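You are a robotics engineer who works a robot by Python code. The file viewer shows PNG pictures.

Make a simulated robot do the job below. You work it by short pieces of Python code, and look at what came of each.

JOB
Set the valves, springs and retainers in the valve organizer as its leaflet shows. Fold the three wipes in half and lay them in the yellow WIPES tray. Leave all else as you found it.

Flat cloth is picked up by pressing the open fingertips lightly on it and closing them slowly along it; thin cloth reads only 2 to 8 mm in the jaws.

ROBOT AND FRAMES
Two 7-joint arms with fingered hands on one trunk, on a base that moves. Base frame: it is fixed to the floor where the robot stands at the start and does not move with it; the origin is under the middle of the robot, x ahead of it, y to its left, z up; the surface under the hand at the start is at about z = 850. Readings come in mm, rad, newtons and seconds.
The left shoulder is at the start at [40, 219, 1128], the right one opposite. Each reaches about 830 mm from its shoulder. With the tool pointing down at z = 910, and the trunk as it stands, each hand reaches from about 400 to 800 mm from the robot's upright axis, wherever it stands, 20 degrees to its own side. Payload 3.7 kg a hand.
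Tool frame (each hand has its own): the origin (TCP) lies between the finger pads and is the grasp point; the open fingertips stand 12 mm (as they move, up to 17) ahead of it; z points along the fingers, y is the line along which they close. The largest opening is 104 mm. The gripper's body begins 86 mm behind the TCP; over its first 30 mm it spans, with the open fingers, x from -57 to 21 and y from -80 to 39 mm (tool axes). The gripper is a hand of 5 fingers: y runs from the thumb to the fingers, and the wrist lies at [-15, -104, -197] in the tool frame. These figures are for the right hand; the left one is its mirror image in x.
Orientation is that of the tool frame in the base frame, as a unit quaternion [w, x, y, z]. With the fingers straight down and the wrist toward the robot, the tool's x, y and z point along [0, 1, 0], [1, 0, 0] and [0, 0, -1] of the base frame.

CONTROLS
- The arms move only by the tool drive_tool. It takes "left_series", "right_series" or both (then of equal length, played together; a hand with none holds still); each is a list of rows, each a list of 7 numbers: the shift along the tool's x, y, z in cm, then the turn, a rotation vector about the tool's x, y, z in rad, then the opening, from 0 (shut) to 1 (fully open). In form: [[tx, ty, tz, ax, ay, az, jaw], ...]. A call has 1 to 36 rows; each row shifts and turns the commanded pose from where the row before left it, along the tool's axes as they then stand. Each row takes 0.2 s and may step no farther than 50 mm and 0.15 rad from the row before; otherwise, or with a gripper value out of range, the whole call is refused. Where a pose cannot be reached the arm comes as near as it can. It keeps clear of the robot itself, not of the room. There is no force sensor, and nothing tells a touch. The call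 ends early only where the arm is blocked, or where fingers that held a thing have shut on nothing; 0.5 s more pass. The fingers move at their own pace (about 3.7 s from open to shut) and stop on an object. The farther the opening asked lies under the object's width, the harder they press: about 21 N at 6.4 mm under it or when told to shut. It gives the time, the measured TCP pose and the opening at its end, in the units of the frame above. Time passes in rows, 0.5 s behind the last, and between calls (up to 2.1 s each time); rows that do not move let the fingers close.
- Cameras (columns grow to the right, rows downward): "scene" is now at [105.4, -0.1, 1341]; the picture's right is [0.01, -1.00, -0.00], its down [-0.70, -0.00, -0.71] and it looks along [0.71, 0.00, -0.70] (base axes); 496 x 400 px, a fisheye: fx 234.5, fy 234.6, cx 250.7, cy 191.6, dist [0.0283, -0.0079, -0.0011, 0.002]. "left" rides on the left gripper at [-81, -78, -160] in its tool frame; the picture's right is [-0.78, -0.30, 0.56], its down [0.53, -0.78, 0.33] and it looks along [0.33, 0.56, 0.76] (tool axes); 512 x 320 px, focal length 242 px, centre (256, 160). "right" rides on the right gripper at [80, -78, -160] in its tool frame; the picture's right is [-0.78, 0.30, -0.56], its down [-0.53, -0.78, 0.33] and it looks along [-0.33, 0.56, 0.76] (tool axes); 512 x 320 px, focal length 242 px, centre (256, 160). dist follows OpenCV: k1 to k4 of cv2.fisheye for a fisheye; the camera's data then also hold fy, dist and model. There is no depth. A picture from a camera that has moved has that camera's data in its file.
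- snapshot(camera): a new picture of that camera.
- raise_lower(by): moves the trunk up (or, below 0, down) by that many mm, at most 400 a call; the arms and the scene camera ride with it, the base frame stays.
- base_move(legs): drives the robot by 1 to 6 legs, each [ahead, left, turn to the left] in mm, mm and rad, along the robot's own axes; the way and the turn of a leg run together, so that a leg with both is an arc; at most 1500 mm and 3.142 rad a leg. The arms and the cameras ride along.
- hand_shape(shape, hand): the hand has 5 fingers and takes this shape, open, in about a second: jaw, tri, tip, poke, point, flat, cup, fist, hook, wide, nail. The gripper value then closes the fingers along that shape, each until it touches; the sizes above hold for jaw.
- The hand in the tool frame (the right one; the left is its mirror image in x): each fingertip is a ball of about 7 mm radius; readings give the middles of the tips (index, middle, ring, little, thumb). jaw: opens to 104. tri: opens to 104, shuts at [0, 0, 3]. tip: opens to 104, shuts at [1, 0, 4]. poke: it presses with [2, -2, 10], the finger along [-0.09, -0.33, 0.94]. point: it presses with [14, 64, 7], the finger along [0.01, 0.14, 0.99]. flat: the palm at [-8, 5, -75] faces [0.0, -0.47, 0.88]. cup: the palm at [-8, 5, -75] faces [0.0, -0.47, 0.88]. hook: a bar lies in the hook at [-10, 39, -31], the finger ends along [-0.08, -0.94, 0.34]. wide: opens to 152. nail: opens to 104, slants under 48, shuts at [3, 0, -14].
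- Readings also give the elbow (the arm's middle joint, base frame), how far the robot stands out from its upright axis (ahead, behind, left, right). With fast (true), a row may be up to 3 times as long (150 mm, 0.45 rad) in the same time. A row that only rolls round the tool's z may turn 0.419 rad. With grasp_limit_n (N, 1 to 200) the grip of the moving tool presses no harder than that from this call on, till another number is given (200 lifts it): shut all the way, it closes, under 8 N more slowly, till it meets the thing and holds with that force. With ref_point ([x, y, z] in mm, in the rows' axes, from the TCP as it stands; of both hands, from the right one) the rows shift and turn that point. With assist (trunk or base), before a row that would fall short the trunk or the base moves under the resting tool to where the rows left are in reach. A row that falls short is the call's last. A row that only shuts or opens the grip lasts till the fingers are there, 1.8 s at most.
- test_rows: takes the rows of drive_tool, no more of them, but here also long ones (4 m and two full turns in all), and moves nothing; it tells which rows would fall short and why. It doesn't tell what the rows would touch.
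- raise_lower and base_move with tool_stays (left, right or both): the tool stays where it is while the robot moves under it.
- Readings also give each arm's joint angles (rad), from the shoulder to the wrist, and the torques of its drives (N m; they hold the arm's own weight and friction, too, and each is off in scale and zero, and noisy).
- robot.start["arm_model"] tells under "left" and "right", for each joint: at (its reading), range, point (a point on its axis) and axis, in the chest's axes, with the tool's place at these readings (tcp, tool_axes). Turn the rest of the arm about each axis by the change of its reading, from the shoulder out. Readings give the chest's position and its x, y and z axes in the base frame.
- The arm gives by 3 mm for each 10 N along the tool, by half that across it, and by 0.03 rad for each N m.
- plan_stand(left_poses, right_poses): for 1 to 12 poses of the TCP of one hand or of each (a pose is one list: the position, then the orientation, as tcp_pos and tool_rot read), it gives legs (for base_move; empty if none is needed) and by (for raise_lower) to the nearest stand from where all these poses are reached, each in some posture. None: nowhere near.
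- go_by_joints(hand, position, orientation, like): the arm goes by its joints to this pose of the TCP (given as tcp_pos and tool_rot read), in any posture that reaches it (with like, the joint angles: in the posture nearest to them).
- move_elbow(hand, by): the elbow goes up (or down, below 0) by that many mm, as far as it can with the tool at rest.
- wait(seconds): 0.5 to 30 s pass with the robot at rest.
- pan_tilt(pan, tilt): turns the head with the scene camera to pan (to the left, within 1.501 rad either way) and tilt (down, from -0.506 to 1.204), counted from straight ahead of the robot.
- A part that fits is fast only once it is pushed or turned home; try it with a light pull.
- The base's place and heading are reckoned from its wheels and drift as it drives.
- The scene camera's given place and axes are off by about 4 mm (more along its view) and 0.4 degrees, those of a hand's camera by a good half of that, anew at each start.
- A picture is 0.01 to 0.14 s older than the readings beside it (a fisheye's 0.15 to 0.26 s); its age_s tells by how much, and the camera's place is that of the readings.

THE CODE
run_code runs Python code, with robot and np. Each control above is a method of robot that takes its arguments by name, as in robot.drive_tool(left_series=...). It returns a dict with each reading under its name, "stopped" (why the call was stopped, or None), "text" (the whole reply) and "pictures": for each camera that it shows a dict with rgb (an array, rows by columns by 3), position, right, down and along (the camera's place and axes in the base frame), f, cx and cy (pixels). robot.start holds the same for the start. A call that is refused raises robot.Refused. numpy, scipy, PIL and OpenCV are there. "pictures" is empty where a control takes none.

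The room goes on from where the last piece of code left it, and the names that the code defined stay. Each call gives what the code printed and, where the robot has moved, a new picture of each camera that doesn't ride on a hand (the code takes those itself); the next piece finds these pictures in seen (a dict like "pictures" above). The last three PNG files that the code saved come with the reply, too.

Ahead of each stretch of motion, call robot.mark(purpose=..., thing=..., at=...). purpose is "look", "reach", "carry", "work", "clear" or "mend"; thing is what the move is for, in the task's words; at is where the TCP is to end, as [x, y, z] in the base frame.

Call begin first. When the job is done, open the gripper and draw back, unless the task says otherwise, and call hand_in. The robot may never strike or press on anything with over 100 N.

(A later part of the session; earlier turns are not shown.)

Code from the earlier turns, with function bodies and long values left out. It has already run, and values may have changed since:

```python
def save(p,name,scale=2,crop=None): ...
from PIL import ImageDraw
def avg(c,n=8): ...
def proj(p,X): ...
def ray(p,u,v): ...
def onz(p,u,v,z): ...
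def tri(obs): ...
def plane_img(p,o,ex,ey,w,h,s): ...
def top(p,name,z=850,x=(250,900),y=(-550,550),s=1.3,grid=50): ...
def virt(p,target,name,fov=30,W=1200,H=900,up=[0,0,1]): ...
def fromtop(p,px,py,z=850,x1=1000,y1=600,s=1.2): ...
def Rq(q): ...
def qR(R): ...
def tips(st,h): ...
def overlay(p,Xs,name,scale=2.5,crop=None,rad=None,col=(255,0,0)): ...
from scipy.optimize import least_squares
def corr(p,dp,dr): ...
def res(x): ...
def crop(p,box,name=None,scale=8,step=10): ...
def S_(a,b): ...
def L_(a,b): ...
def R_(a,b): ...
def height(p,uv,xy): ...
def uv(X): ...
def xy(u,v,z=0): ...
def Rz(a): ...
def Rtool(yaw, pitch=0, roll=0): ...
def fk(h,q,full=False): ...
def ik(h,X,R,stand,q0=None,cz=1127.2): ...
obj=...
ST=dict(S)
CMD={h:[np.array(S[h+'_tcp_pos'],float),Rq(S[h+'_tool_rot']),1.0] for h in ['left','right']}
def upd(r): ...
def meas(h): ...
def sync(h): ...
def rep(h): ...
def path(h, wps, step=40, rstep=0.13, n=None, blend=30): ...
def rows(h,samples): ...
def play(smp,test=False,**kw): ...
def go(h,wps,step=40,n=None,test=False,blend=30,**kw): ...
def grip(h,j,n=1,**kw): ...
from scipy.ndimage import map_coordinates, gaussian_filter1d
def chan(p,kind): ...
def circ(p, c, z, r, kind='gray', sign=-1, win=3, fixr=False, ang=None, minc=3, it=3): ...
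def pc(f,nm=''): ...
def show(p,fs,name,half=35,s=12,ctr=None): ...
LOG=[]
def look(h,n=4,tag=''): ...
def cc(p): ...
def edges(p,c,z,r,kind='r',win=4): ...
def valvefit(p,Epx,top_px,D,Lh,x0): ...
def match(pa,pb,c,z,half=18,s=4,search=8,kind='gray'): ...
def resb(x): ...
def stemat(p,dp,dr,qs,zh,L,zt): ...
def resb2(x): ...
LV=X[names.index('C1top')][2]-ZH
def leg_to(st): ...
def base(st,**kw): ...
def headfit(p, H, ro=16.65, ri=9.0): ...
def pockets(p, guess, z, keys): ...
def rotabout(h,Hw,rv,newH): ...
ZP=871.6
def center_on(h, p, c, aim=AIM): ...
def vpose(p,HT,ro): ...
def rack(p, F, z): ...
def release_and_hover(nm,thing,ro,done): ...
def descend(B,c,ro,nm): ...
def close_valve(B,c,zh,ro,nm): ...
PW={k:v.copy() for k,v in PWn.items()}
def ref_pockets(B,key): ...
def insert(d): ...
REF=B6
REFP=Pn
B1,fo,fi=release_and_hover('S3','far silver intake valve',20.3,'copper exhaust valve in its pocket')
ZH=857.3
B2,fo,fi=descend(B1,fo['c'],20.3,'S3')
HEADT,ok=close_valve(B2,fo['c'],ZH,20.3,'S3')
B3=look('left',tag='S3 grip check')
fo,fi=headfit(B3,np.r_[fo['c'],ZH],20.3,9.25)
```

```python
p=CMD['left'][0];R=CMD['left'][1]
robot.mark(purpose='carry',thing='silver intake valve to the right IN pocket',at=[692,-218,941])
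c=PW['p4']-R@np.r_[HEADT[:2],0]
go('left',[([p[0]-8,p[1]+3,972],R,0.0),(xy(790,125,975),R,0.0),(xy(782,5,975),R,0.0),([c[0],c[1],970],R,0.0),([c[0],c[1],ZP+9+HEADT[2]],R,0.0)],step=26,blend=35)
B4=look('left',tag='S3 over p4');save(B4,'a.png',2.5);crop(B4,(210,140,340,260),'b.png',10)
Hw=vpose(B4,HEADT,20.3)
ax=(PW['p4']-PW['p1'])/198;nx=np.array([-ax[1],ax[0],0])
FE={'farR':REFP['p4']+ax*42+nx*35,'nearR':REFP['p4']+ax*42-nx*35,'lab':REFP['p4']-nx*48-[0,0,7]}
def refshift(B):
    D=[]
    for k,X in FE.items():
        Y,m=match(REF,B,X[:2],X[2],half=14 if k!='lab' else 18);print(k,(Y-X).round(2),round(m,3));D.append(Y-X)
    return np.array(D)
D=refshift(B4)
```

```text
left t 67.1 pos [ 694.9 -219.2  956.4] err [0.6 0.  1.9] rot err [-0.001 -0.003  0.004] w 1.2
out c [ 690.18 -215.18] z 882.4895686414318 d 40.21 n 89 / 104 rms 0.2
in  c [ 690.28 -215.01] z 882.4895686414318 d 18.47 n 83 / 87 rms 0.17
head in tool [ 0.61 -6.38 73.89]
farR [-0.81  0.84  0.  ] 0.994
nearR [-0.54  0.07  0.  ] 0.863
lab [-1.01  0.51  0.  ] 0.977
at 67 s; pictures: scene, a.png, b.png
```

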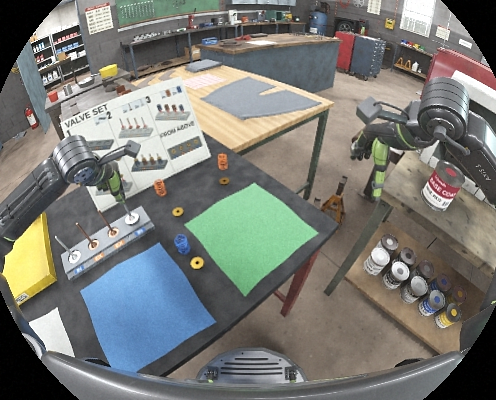

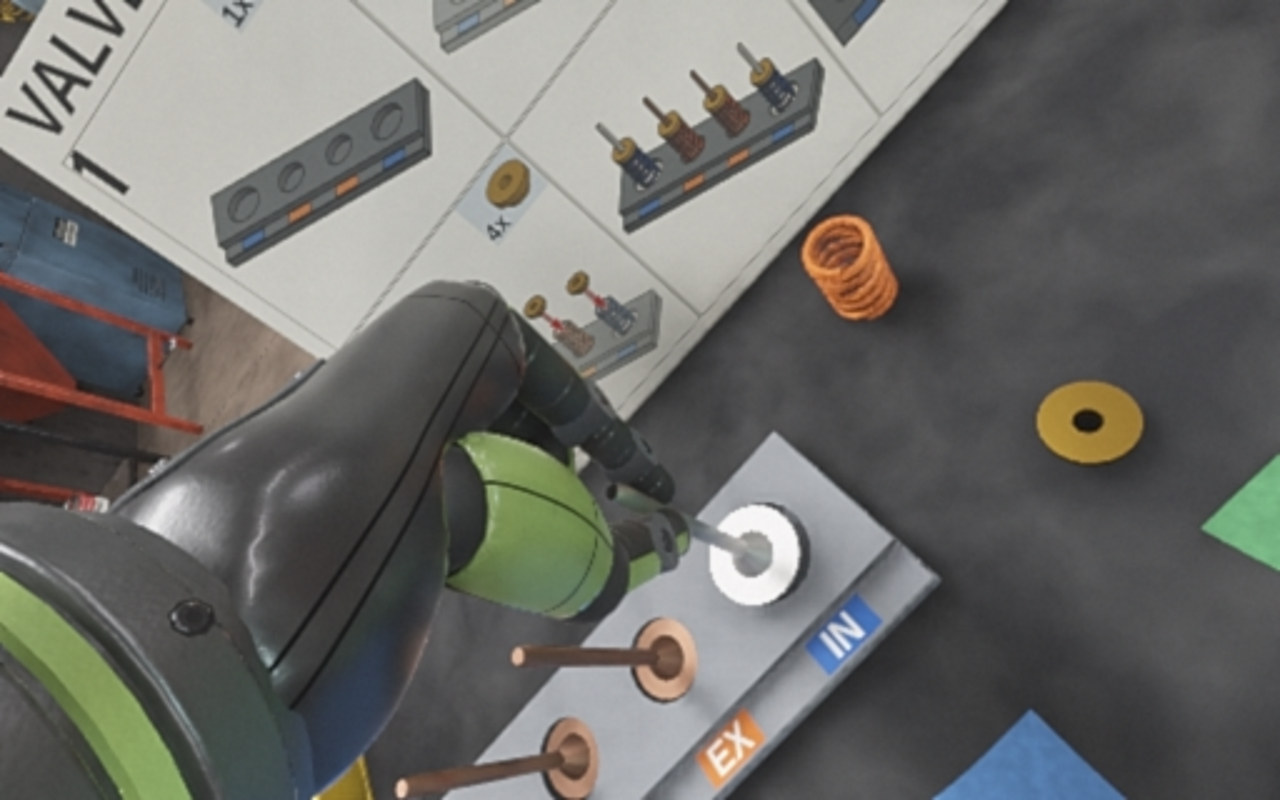

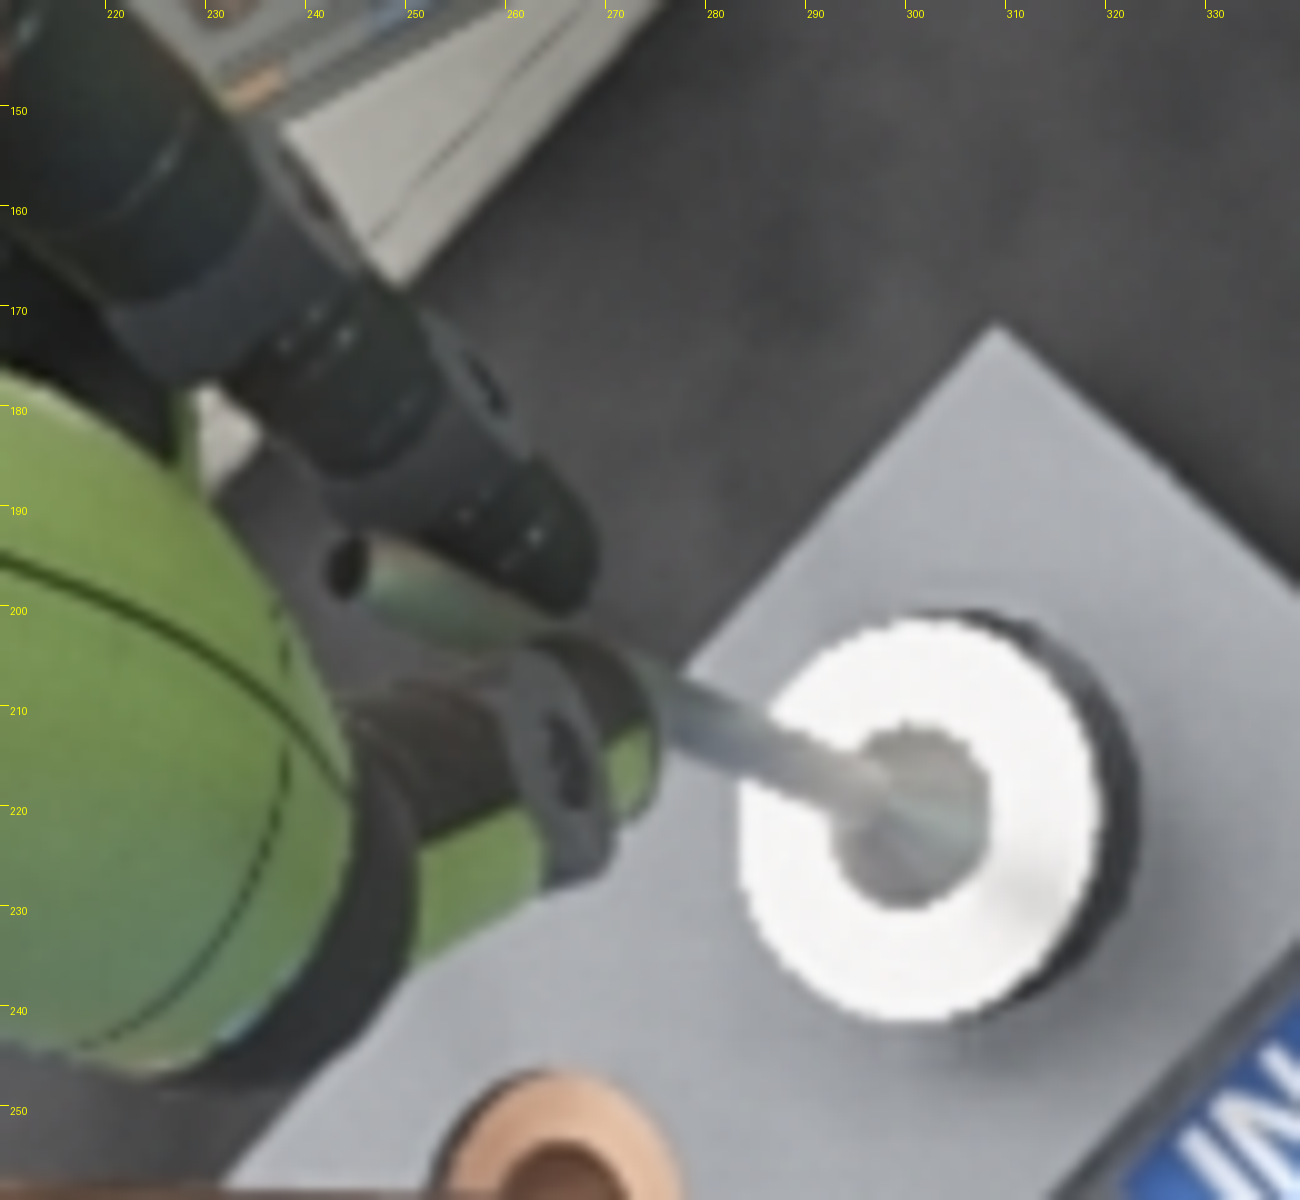

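```python
HT=HEADT.copy();HT[2]=73.2;Hw=vpose(B4,HT,20.3)
P4=REFP['p4']+(D[0]+D[2])/2
pin=B4['tcp']+B4['R']@np.array([-0.8,-1.8,3]);n=(pin-Hw)/np.linalg.norm(pin-Hw);rv=np.cross(n,[0,0,1])
p,R=rotabout('left',Hw,rv*0.9,P4+[0,0,6.5])
go('left',[(p,R,0.0)],n=3)
HT=B4['R'].T@(Hw-B4['tcp'])
B5=look('left',tag='S3 at rim');Hw=vpose(B5,HT,20.3);D=refshift(B5);P4=REFP['p4']+(D[0]+D[2])/2;d=P4-Hw;print(d)
if np.linalg.norm(d[:2])<2.5:
    insert(d)
    B6=look('left',tag='S3 in');Hw=vpose(B6,HT,20.3);D=refshift(B6);print(REFP['p4']+(D[0]+D[2])/2-Hw)
    crop(B6,(210,140,340,260),'b.png',10)
```

```text
out c [ 689.89 -215.25] z 883.1925126127062 d 40.12 n 88 / 104 rms 0.19
in  c [ 689.96 -215.1 ] z 883.1925126127062 d 18.44 n 85 / 87 rms 0.18
head in tool [ 0.37 -6.58 73.19]
left t 68.1 pos [ 693.3 -218.1  950.2] err [ 0.2 -0.3  1.1] rot err [ 0.001 -0.003  0.004] w 1.2
out c [ 691.26 -216.61] z 876.7468525619518 d 40.31 n 100 / 104 rms 0.14
in  c [ 691.44 -216.62] z 876.7468525619518 d 18.51 n 86 / 87 rms 0.16
head in tool [ 1.09 -6.9  73.16]
farR [-0.49  0.48  0.  ] 0.995
nearR [-0.28 -0.28  0.  ] 0.866
lab [-0.75  0.12  0.  ] 0.976
[ 0.3723 -0.8813 -5.6469]
left t 69.1 pos [ 693.9 -219.3  942.7] err [ 0.5 -0.6  2.4] rot err [ 0.001 -0.003  0.004] w 1.4
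out c [ 691.96 -217.61] z 869.2468525619518 d 39.95 n 101 / 104 rms 0.15
in  c [ 691.76 -217.54] z 869.2468525619518 d 18.31 n 85 / 87 rms 0.17
head in tool [ 1.23 -7.1  73.15]
farR [-0.86  0.13  0.  ] 0.994
nearR [-0.67 -0.58  0.  ] 0.871
lab [-1.11 -0.22  0.  ] 0.974
[-0.4985 -0.2554  1.8531]
at 69 s; pictures: scene, b.png
```

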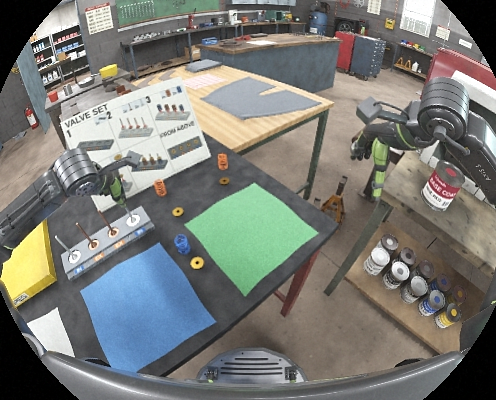

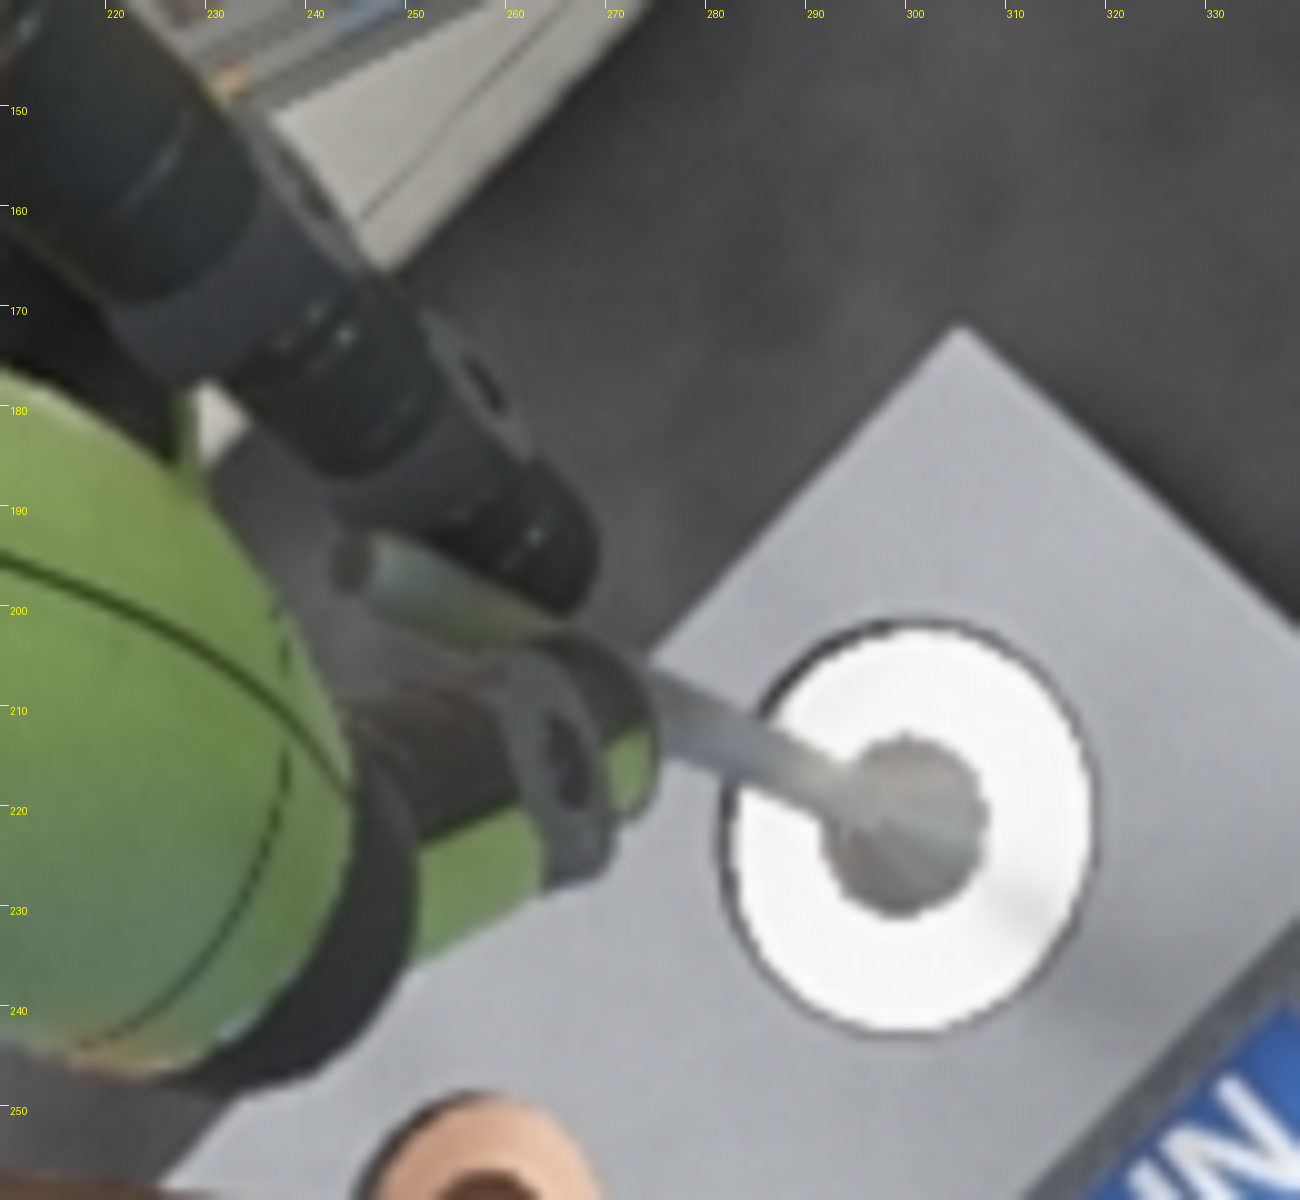

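```python
ZT=853.5
a12=cc([p for p in LOG if p['tag']=='standA'][0])
print('orange top',tri([(a12,959/2.5-.5,223/2.5-.5),(B4,838/2.5-.5,249/2.5-.5)]))
print('ret2',tri([(a12,1180/2.5-.5,355/2.5-.5),(B4,1089/2.5-.5,421/2.5-.5)]))
sA=avg('scene')
top(sA,'a.png',z=850,x=(300,900),y=(-700,100),s=1.7,grid=50)
crop(B4,(300,70,480,200),'b.png',8)
crop(cc(LOG[0]),(295,235,375,310),'c.png',12)
```

```text
orange top (array([ 712.3901, -346.3515,  894.8195]), [0.4, 0.4])
ret2 (array([ 608.8015, -315.7026,  862.2998]), [0.1, 0.1])
at 69 s; pictures: a.png, b.png, c.png
```

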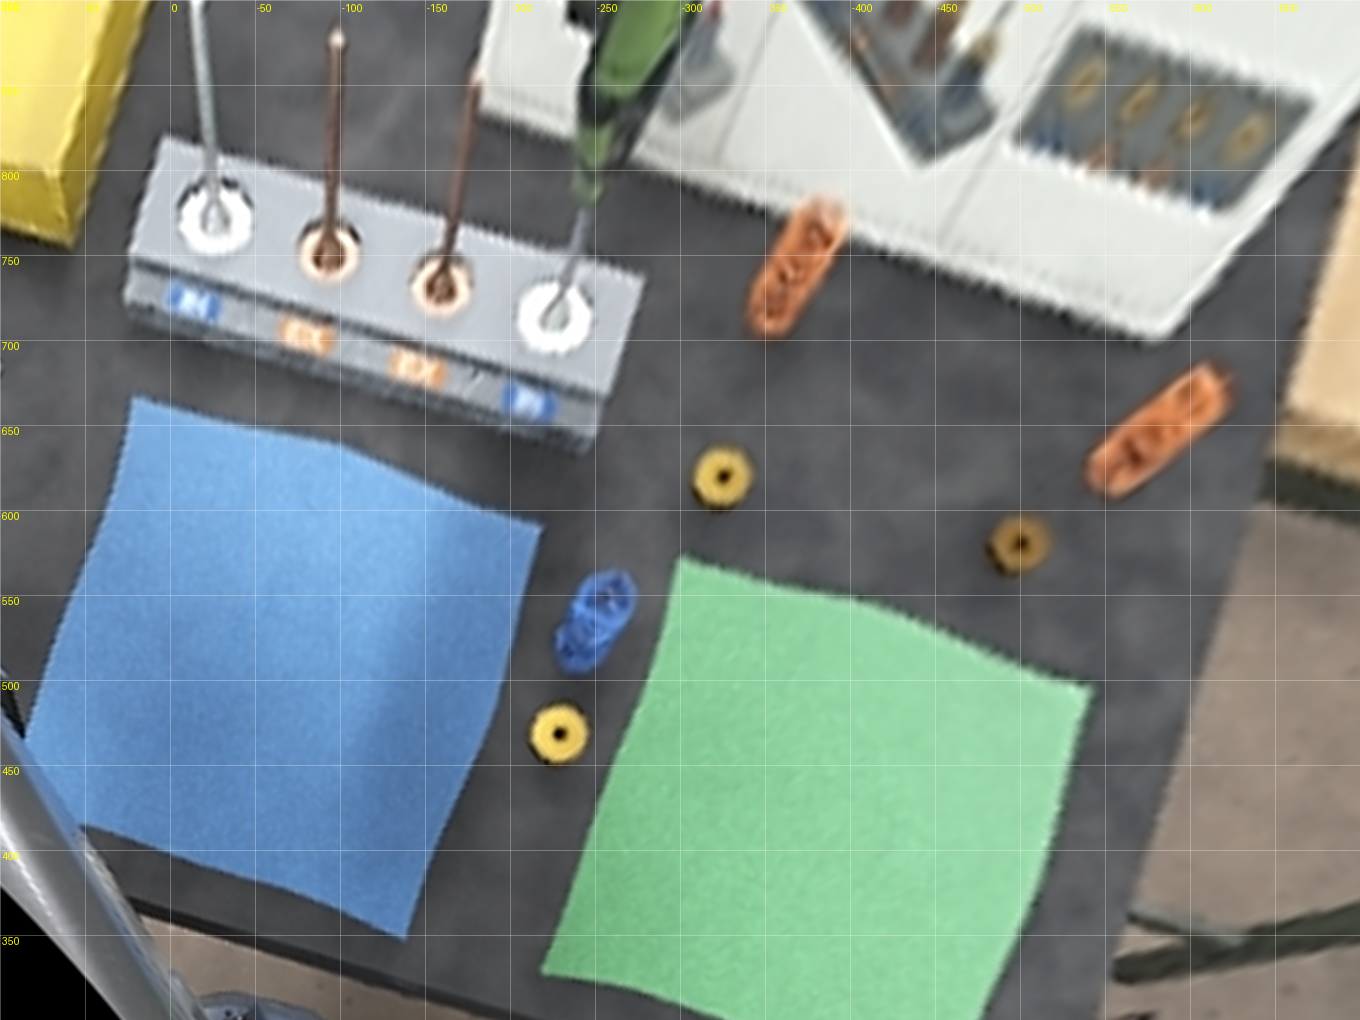

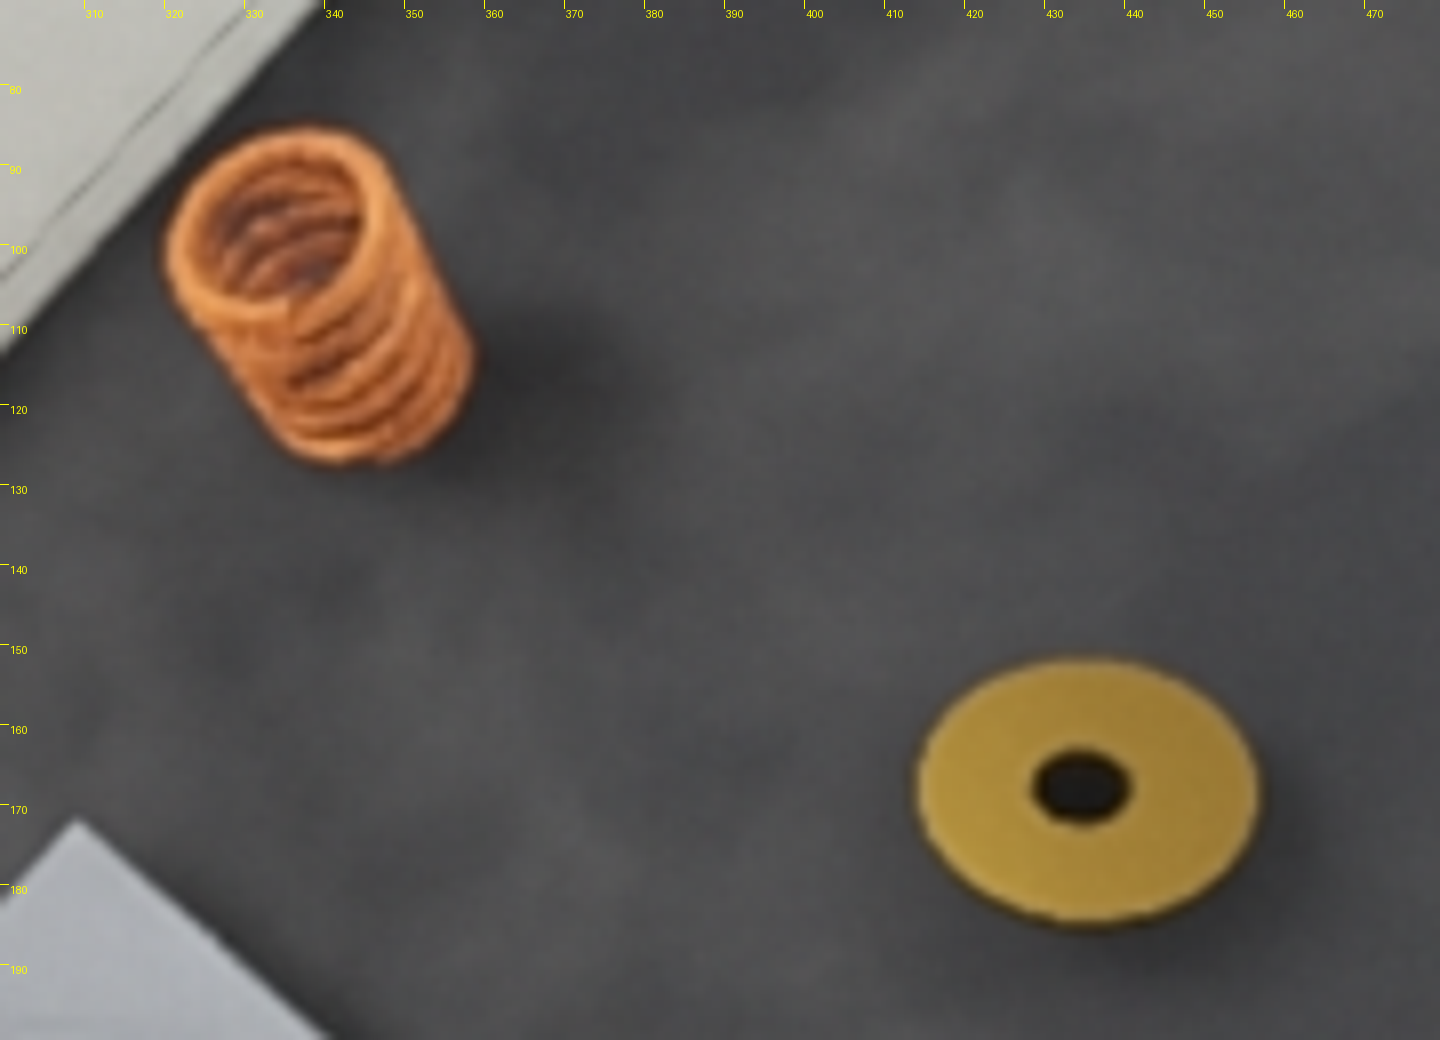

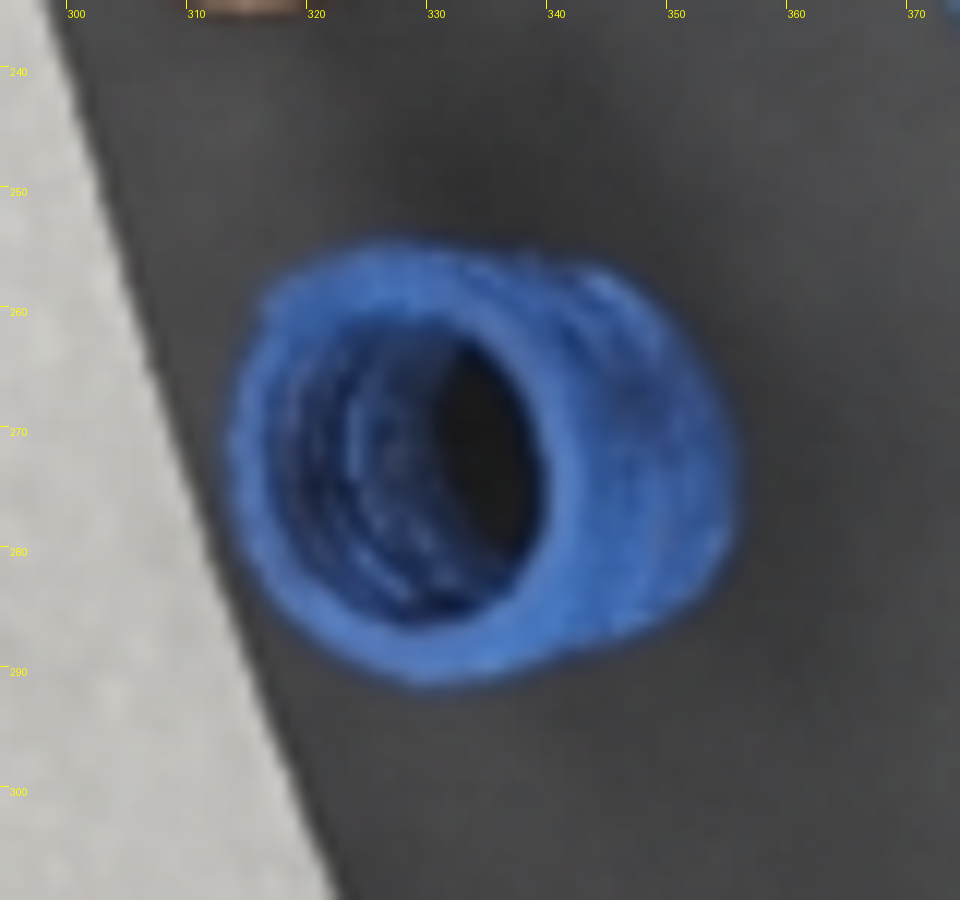

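```python
from scipy.spatial import ConvexHull
def cyl_sil(p,c,n,R,H,w=1.6,m=60):
    # outline (pixels) of a coil: bottom centre c, axis n
    n=np.array(n,float);n/=np.linalg.norm(n);a=np.cross(n,[1,0,0]);a/=np.linalg.norm(a);b=np.cross(n,a)
    th=np.linspace(0,2*np.pi,72,endpoint=False);D=np.outer(np.cos(th),a)+np.outer(np.sin(th),b);P=[]
    for ph in np.linspace(-np.pi/2,np.pi/2,7):
        for h in (w,H-w): P.append(np.array(c)+D*(R-w+w*np.cos(ph))+n*(h+w*np.sin(ph)))
    q=proj(p,np.vstack(P));return ConvexHull(q)
def springfit(p,c,kind,H=45,R=14,free=(0,1),n=(0,0,1),win=5,thr=8):
    I=chan(p,kind);x=np.array([c[0],c[1],c[2],n[0]/n[2],n[1]/n[2],R,H],float);free=list(free)
    hull=lambda x: cyl_sil(p,x[:3],[x[3],x[4],1],x[5],x[6])
    for it in range(4):
        h=hull(x);Vt=h.points[h.vertices];Vt=np.vstack([Vt,Vt[:1]]);s=np.r_[0,np.cumsum(np.linalg.norm(np.diff(Vt,axis=0),axis=1))]
        t=np.arange(0,s[-1],1.0);Pp=np.c_[np.interp(t,s,Vt[:,0]),np.interp(t,s,Vt[:,1])]
        T=np.roll(Pp,-2,0)-np.roll(Pp,2,0);N=np.c_[T[:,1],-T[:,0]];N/=np.linalg.norm(N,axis=1)[:,None]
        if ((Pp-Pp.mean(0))*N).sum()<0: N=-N
        w=win if it<2 else 2.5;rr=np.arange(-w,w+.01,.1);q=Pp[:,None]+N[:,None]*rr[None,:,None]
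        v=map_coordinates(I,[q[...,1],q[...,0]],order=1,mode='nearest');g=-gaussian_filter1d(v,5,axis=1,order=1,mode='nearest')*10
        i=g.argmax(1);ok=(g.max(1)>thr)&(i>2)&(i<len(rr)-3);E=(Pp+N*rr[i][:,None])[ok]
        def f(y):
            z=x.copy();z[free]=y;eq=hull(z).equations;return (E@eq[:,:2].T+eq[:,2]).max(1)
        so=least_squares(f,x[free],loss='cauchy',f_scale=0.5,diff_step=None,x_scale=np.array([1,1,1,.02,.02,1,1])[free]);x[free]=so.x
    h=hull(x);return dict(x=x,E=E,V=h.points[h.vertices],n=int((abs(so.fun)<1).sum()),N=len(t))
def showsp(p,f,name,m=25,scale=10):
    lo=(f['V'].min(0)-m).astype(int);hi=(f['V'].max(0)+m).astype(int);im=crop(p,(lo[0],lo[1],hi[0],hi[1]),None,scale);d=ImageDraw.Draw(im)
    d.polygon([tuple((v-lo+.5)*scale) for v in f['V']],outline=(255,0,0))
    for e in f['E']: a,b=(e-lo+.5)*scale;d.ellipse([a-1.5,b-1.5,a+1.5,b+1.5],fill=(0,255,0))
    im.save(name)
for p in [a12,B4]:
    f=springfit(p,[712.4,-346.4,ZT],'rb',free=(0,1,5,6));print(f['x'].round(2),f['n'],f['N'])
showsp(B4,f,'a.png')
fb=springfit(cc(LOG[0]),[484,141,854.5],'br',free=(0,1,5,6),win=8);print(fb['x'].round(2),fb['n'],fb['N'])
stA=[172.2,18.4,-1.036];qn=ST['left_joint angles']
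for nm,X,yaw in [('O1',[712,-346,888],-50),('O2',[620,-545,888],-68),('O2',[620,-545,888],-62),('O2h',[620,-545,940],-68),('B2',[514,-235,888],-55),('B2',[514,-235,888],-75),('p2',[730,-91,1020],-45),('p2',[730,-91,904],-45),('p4',[692,-217,1020],-45)]:
    q,e=ik('left',X,Rtool(yaw),stA,qn);print(nm,yaw,q.round(2),round(e,1))
```

```text
[ 713.28 -347.4   853.5     0.      0.     15.17   43.66] 105 105
[ 712.74 -346.7   853.5     0.      0.     15.08   44.92] 121 124
[482.31 138.8  854.5    0.     0.    15.19  40.56] 126 128
O1 -50 [ 1.18  0.85 -1.14  1.61  0.83 -1.28  0.89] 0.0
O2 -68 [ 1.35  0.17 -1.16  0.74  0.9  -1.06  0.41] 0.0
O2 -62 [ 1.36  0.16 -1.18  0.75  0.85 -1.09  0.56] 0.0
O2h -68 [ 1.43  0.17 -1.13  0.76  0.93 -1.15  0.4 ] 0.0
B2 -55 [ 1.07  0.89 -1.21  2.41  0.69 -1.69  1.41] 0.0
B2 -75 [ 1.06  1.03 -1.19  2.39  0.8  -1.38  1.04] 0.0
p2 -45 [ 1.29  1.7  -0.98  2.18  1.34 -1.33  0.77] 0.0
p2 -45 [ 1.07  1.74 -1.23  2.23  1.02 -0.97  0.96] 0.0
p4 -45 [ 1.31  1.19 -0.95  2.05  1.1  -1.62  0.98] 0.0
at 69 s; pictures: a.png
```

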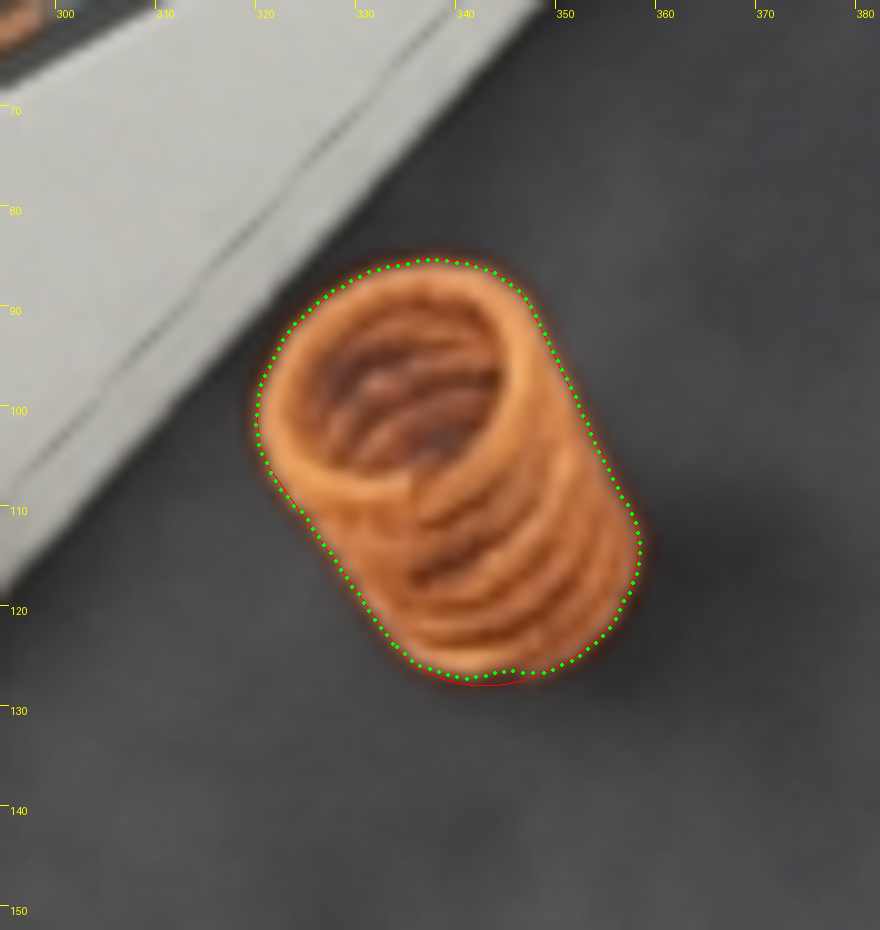

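```python
p=CMD['left'][0];R=CMD['left'][1]
robot.mark(purpose='clear',thing='silver intake valve in its pocket',at=[693,-219,990])
play({'left':[(p-[0,0,1.2],R,0.0),(p-[0,0,1.2],R,0.3)]})
go('left',[([p[0],p[1],992],Rtool(-38),0.5)],step=25)
C0=look('left',tag='valves in');save(C0,'c.png',2.5)
robot.mark(purpose='reach',thing='orange spring by the leaflet',at=[713,-347,886])
upd(robot.hand_shape(shape='tri',hand='left'));CMD['left'][2]=0.5
go('left',[([712,-340,985],Rtool(-46),0.5),([712,-346,935],Rtool(-46),0.5)],step=26,blend=40)
C1=look('left',tag='O1 hover');save(C1,'a.png',2.5)
f=springfit(C1,[712.7,-346.7,ZT],'rb',R=15.1,H=44.5);print(f['x'].round(2),f['n'],f['N']);showsp(C1,f,'b.png')
```

```text
left t 70.8 pos [ 694.  -219.1  940.4] err [ 0.6 -0.4  1.3] rot err [ 0.001 -0.003  0.004] w 32.8
left t 71.9 pos [ 693.8 -218.8  993.6] err [ 0.4 -0.1  1.6] rot err [-0.003 -0.004  0.004] w 50.2
left t 74.8 pos [ 712.6 -346.6  936.6] err [ 0.6 -0.6  1.6] rot err [0.002 0.001 0.001] w 51.6
[ 711.65 -347.37  853.5     0.      0.     15.1    44.5 ] 132 132
at 75 s; pictures: scene, c.png, a.png, b.png
```

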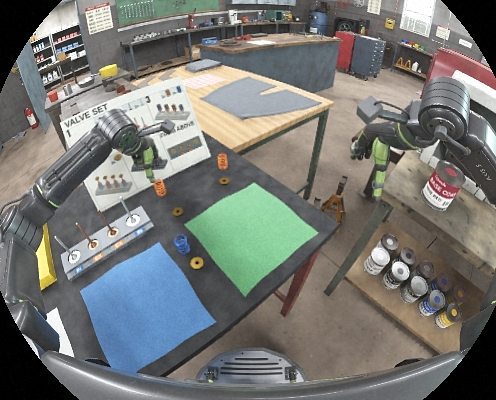

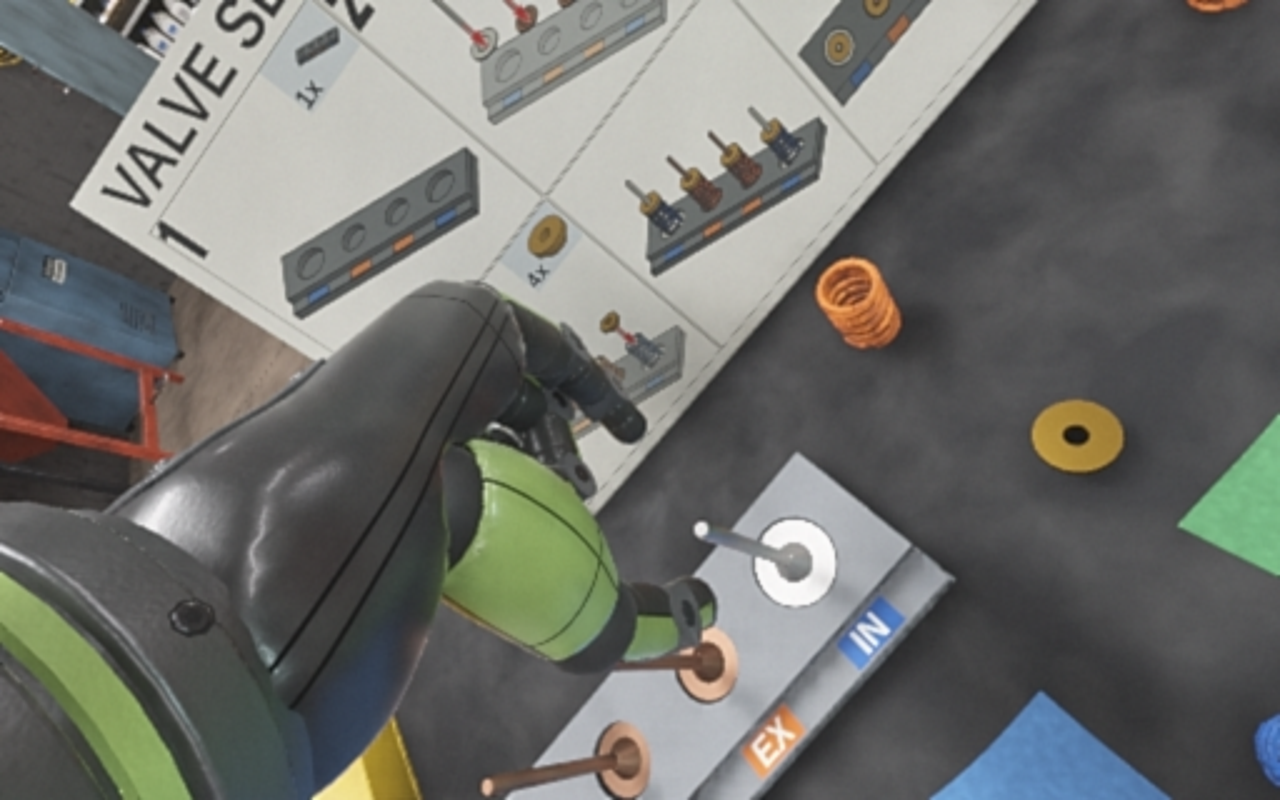

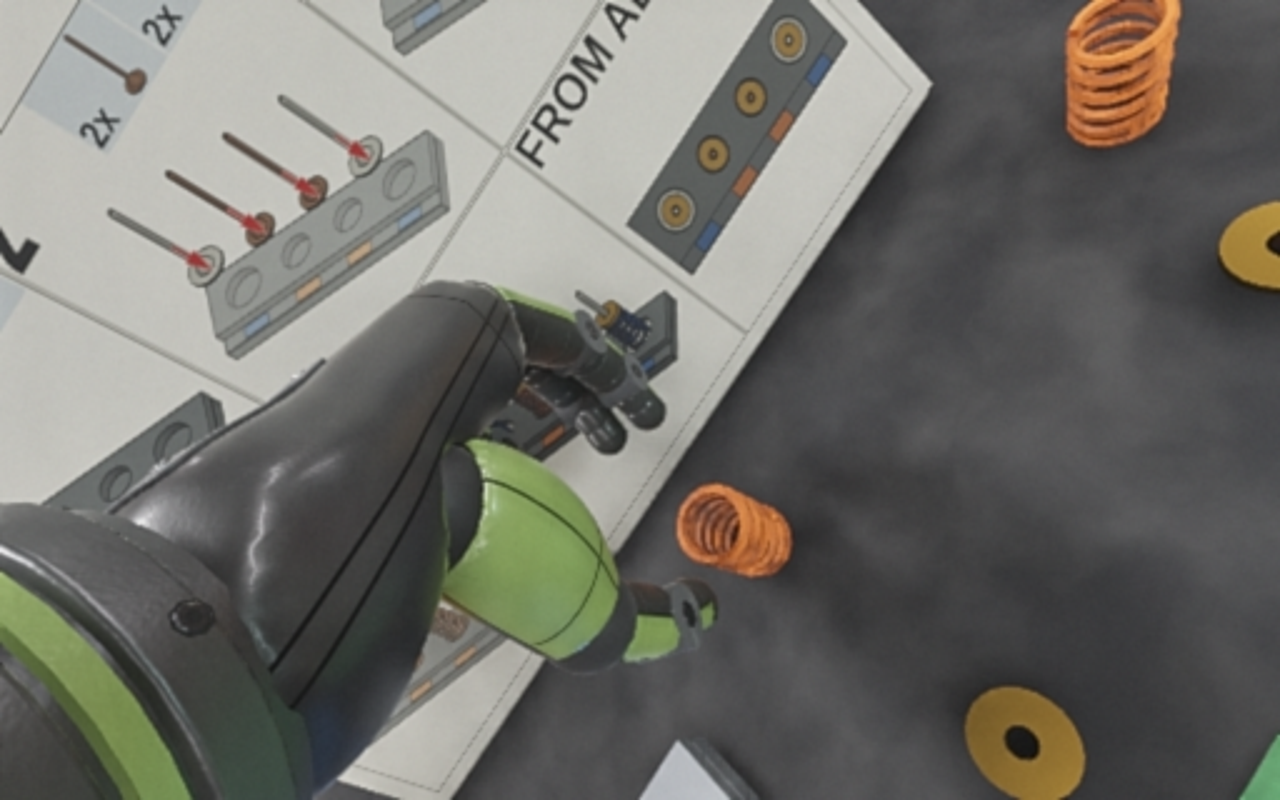

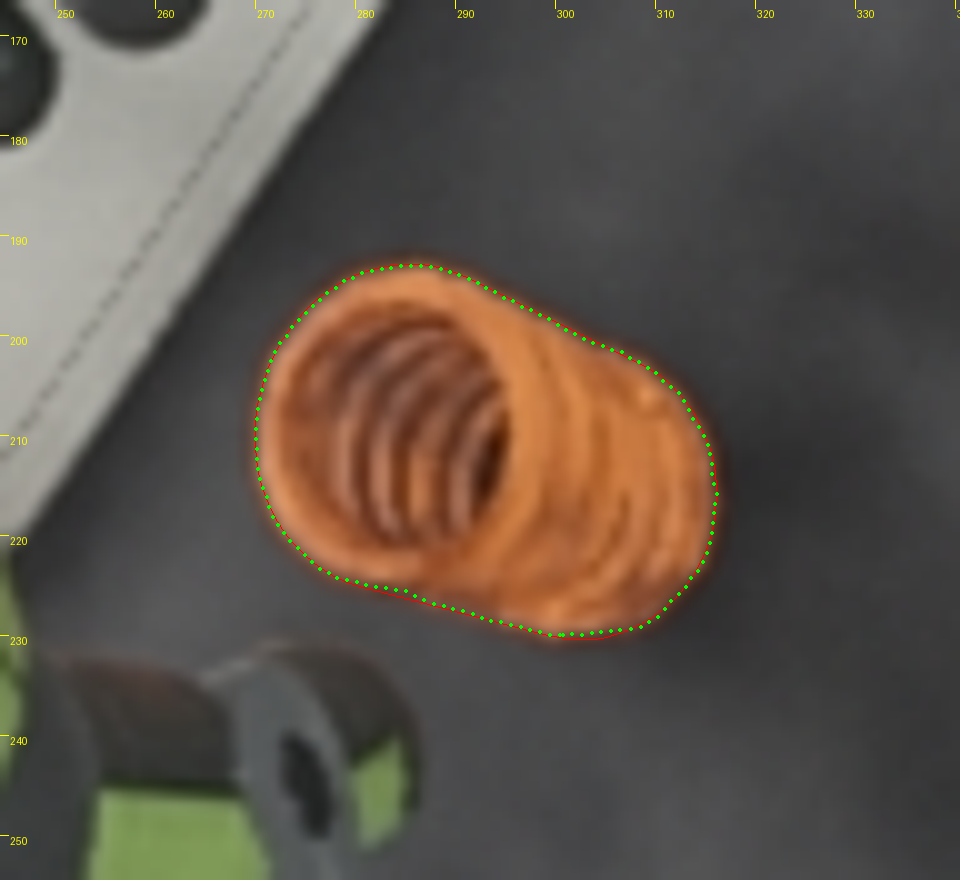

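```python
f2_=springfit(C1,[620,-545,ZT],'rb',R=15.1,H=44.5,win=9);print('O2',f2_['x'].round(1),f2_['n'],f2_['N']);obj['O2']=f2_['x'][:2]
def pick_spring(C,f,kind,nm):
    t=CMD['left'][0]+center_on('left',C,f['x'],aim=np.array([0,1.2,0]));t[2]=ZT+34.5
    smp=path('left',[(t,None,0.42)],step=16);smp+=[(t,CMD['left'][1],0.33),(t,CMD['left'][1],0.0),(t,CMD['left'][1],0.0)]
    play({'left':smp},grasp_limit_n=8)
    C2=look('left',tag=nm+' grip');g=springfit(C2,f['x'][:3],kind,R=15.1,H=44.5,free=(0,1,3,4));print(g['x'].round(3),g['n'],g['N'],ST['left_fingertips']);showsp(C2,g,'b.png',m=35)
    SB=C2['R'].T@(g['x'][:3]-C2['tcp']);print('spring bottom in tool',SB.round(2));return SB
SB=pick_spring(C1,f,'rb','O1')
```

```text
O2 [ 621.5 -545.9  853.5    0.     0.    15.1   44.5] 149 185
left t 78.0 pos [ 711.5 -346.3  889.2] err [ 1.3 -0.4  1.2] rot err [0.    0.    0.001] w 25.4
[ 712.249 -347.714  853.5     -0.027    0.      15.1     44.5  ] 134 158 [[-8.6, 18.3, 4.1], [9.1, 16.9, 2.8], [23.5, -6.6, -62.3], [36.6, -6.5, -66.5], [0.6, -21.3, 2.4]]
spring bottom in tool [-0.44  1.54 35.7 ]
at 78 s; pictures: scene, b.png
```

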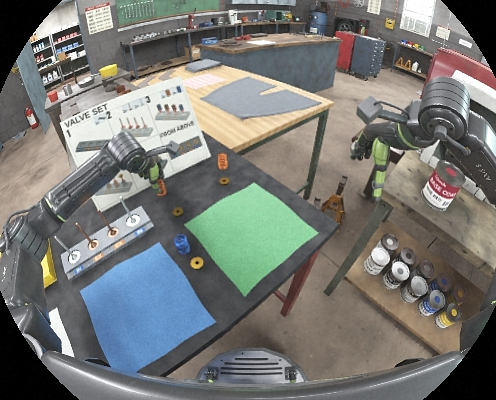

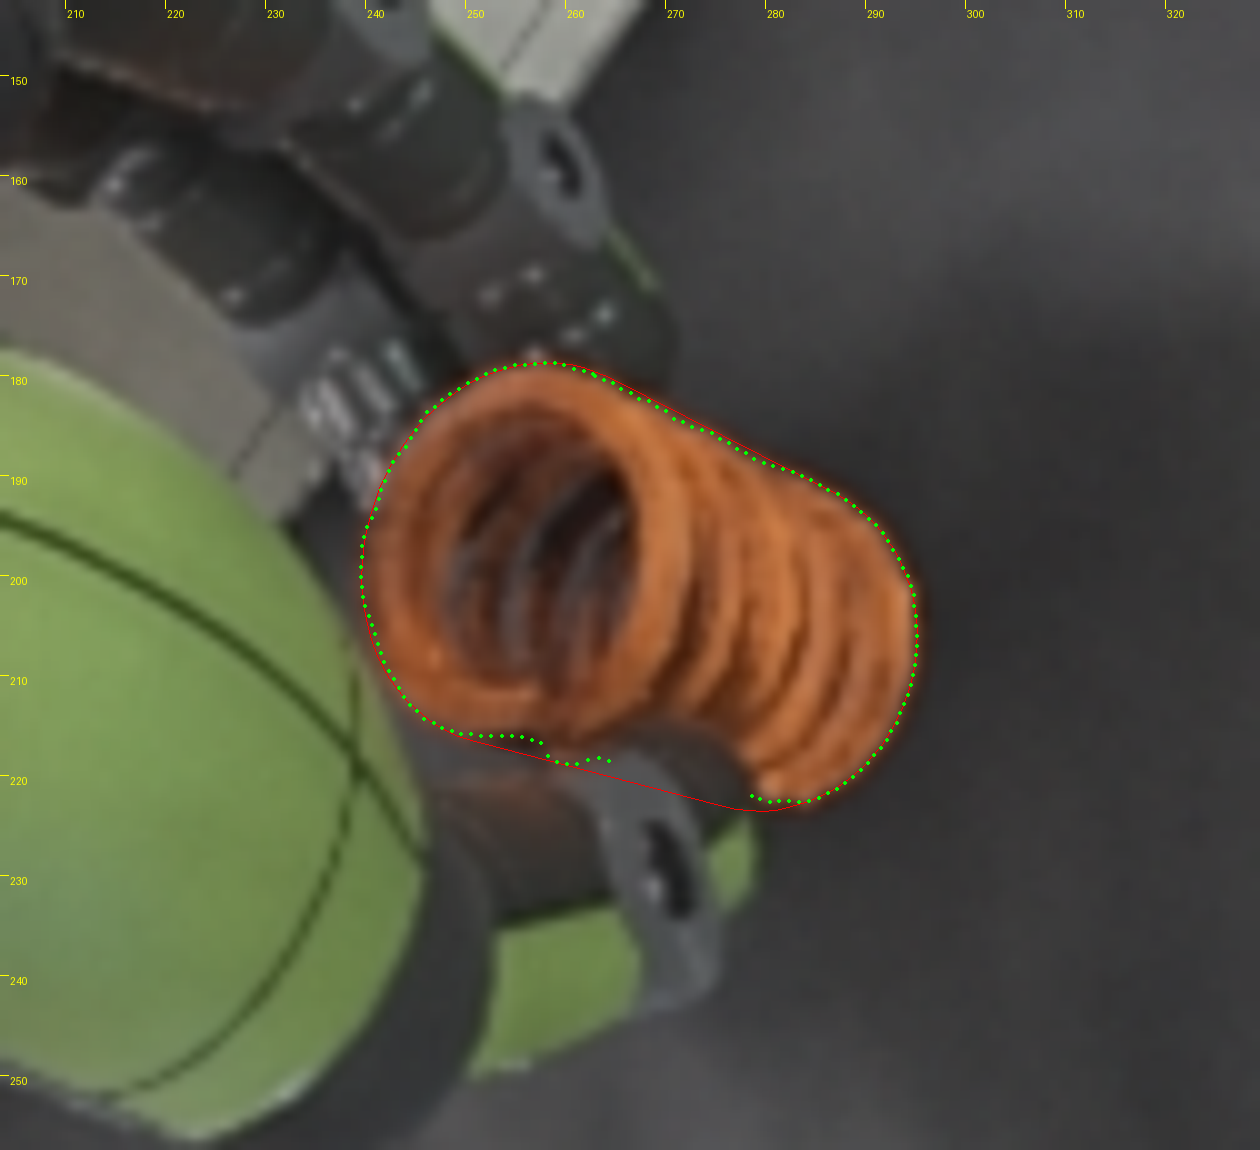

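```python
STEM={'p1':np.array([748.7,-27.2]),'p2':np.array([730.3,-91.2]),'p3':np.array([711.0,-154.3]),'p4':np.array([691.8,-217.6])}
ZS=868.0
def over_stem(key,SB,kind,yaw,thing,via=None,zc=1018):
    p=CMD['left'][0];R=Rtool(yaw);c=np.r_[STEM[key],0]-R@np.r_[SB[:2],0]
    robot.mark(purpose='carry',thing=thing,at=[float(c[0]),float(c[1]),float(ZS+SB[2])])
    w=[([p[0],p[1],zc-10] if via is None else via,None,0.0),([c[0],c[1],zc],R,0.0),([c[0],c[1],ZS+LV+6+SB[2]],R,0.0)]
    go('left',w,step=30,blend=45)
    C=look('left',tag='over '+key);b=C['tcp']+C['R']@SB
    g=springfit(C,b,kind,R=15.1,H=44.5,free=(0,1,3,4));print('spring',g['x'].round(3),g['n'],g['N'],'in tool',(C['R'].T@(g['x'][:3]-C['tcp'])).round(2))
    az=np.degrees(np.arctan2(*(STEM[key]-C['position'][:2])[::-1]))
    fi=circ(C,STEM[key],ZS,9.25,'r',sign=1,ang=[(az+50,az+310)],win=3);pc(fi,'cone')
    overlay(C,[[*fi['c'],ZS],[*fi['c'],ZS+LV],g['x'][:3]],'b.png',rad=3,scale=8,crop=(220,150,380,270))
    return C,g,fi
C3,g,fi=over_stem('p2',SB,'rb',-46,'orange spring onto the left EX valve')
```

```text
left t 81.4 pos [ 730.2  -89.3 1001.4] err [0.6 0.5 1.2] rot err [-0.002 -0.001  0.001] w 25.4
spring [731.116 -91.361 965.703  -0.033   0.003  15.1    44.5  ] 135 157 in tool [-0.75  2.05 35.7 ]
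cone c [730.28 -91.62] z 868.0 d 18.39 n 87 / 87 rms 0.14
at 81 s; pictures: scene, b.png
```

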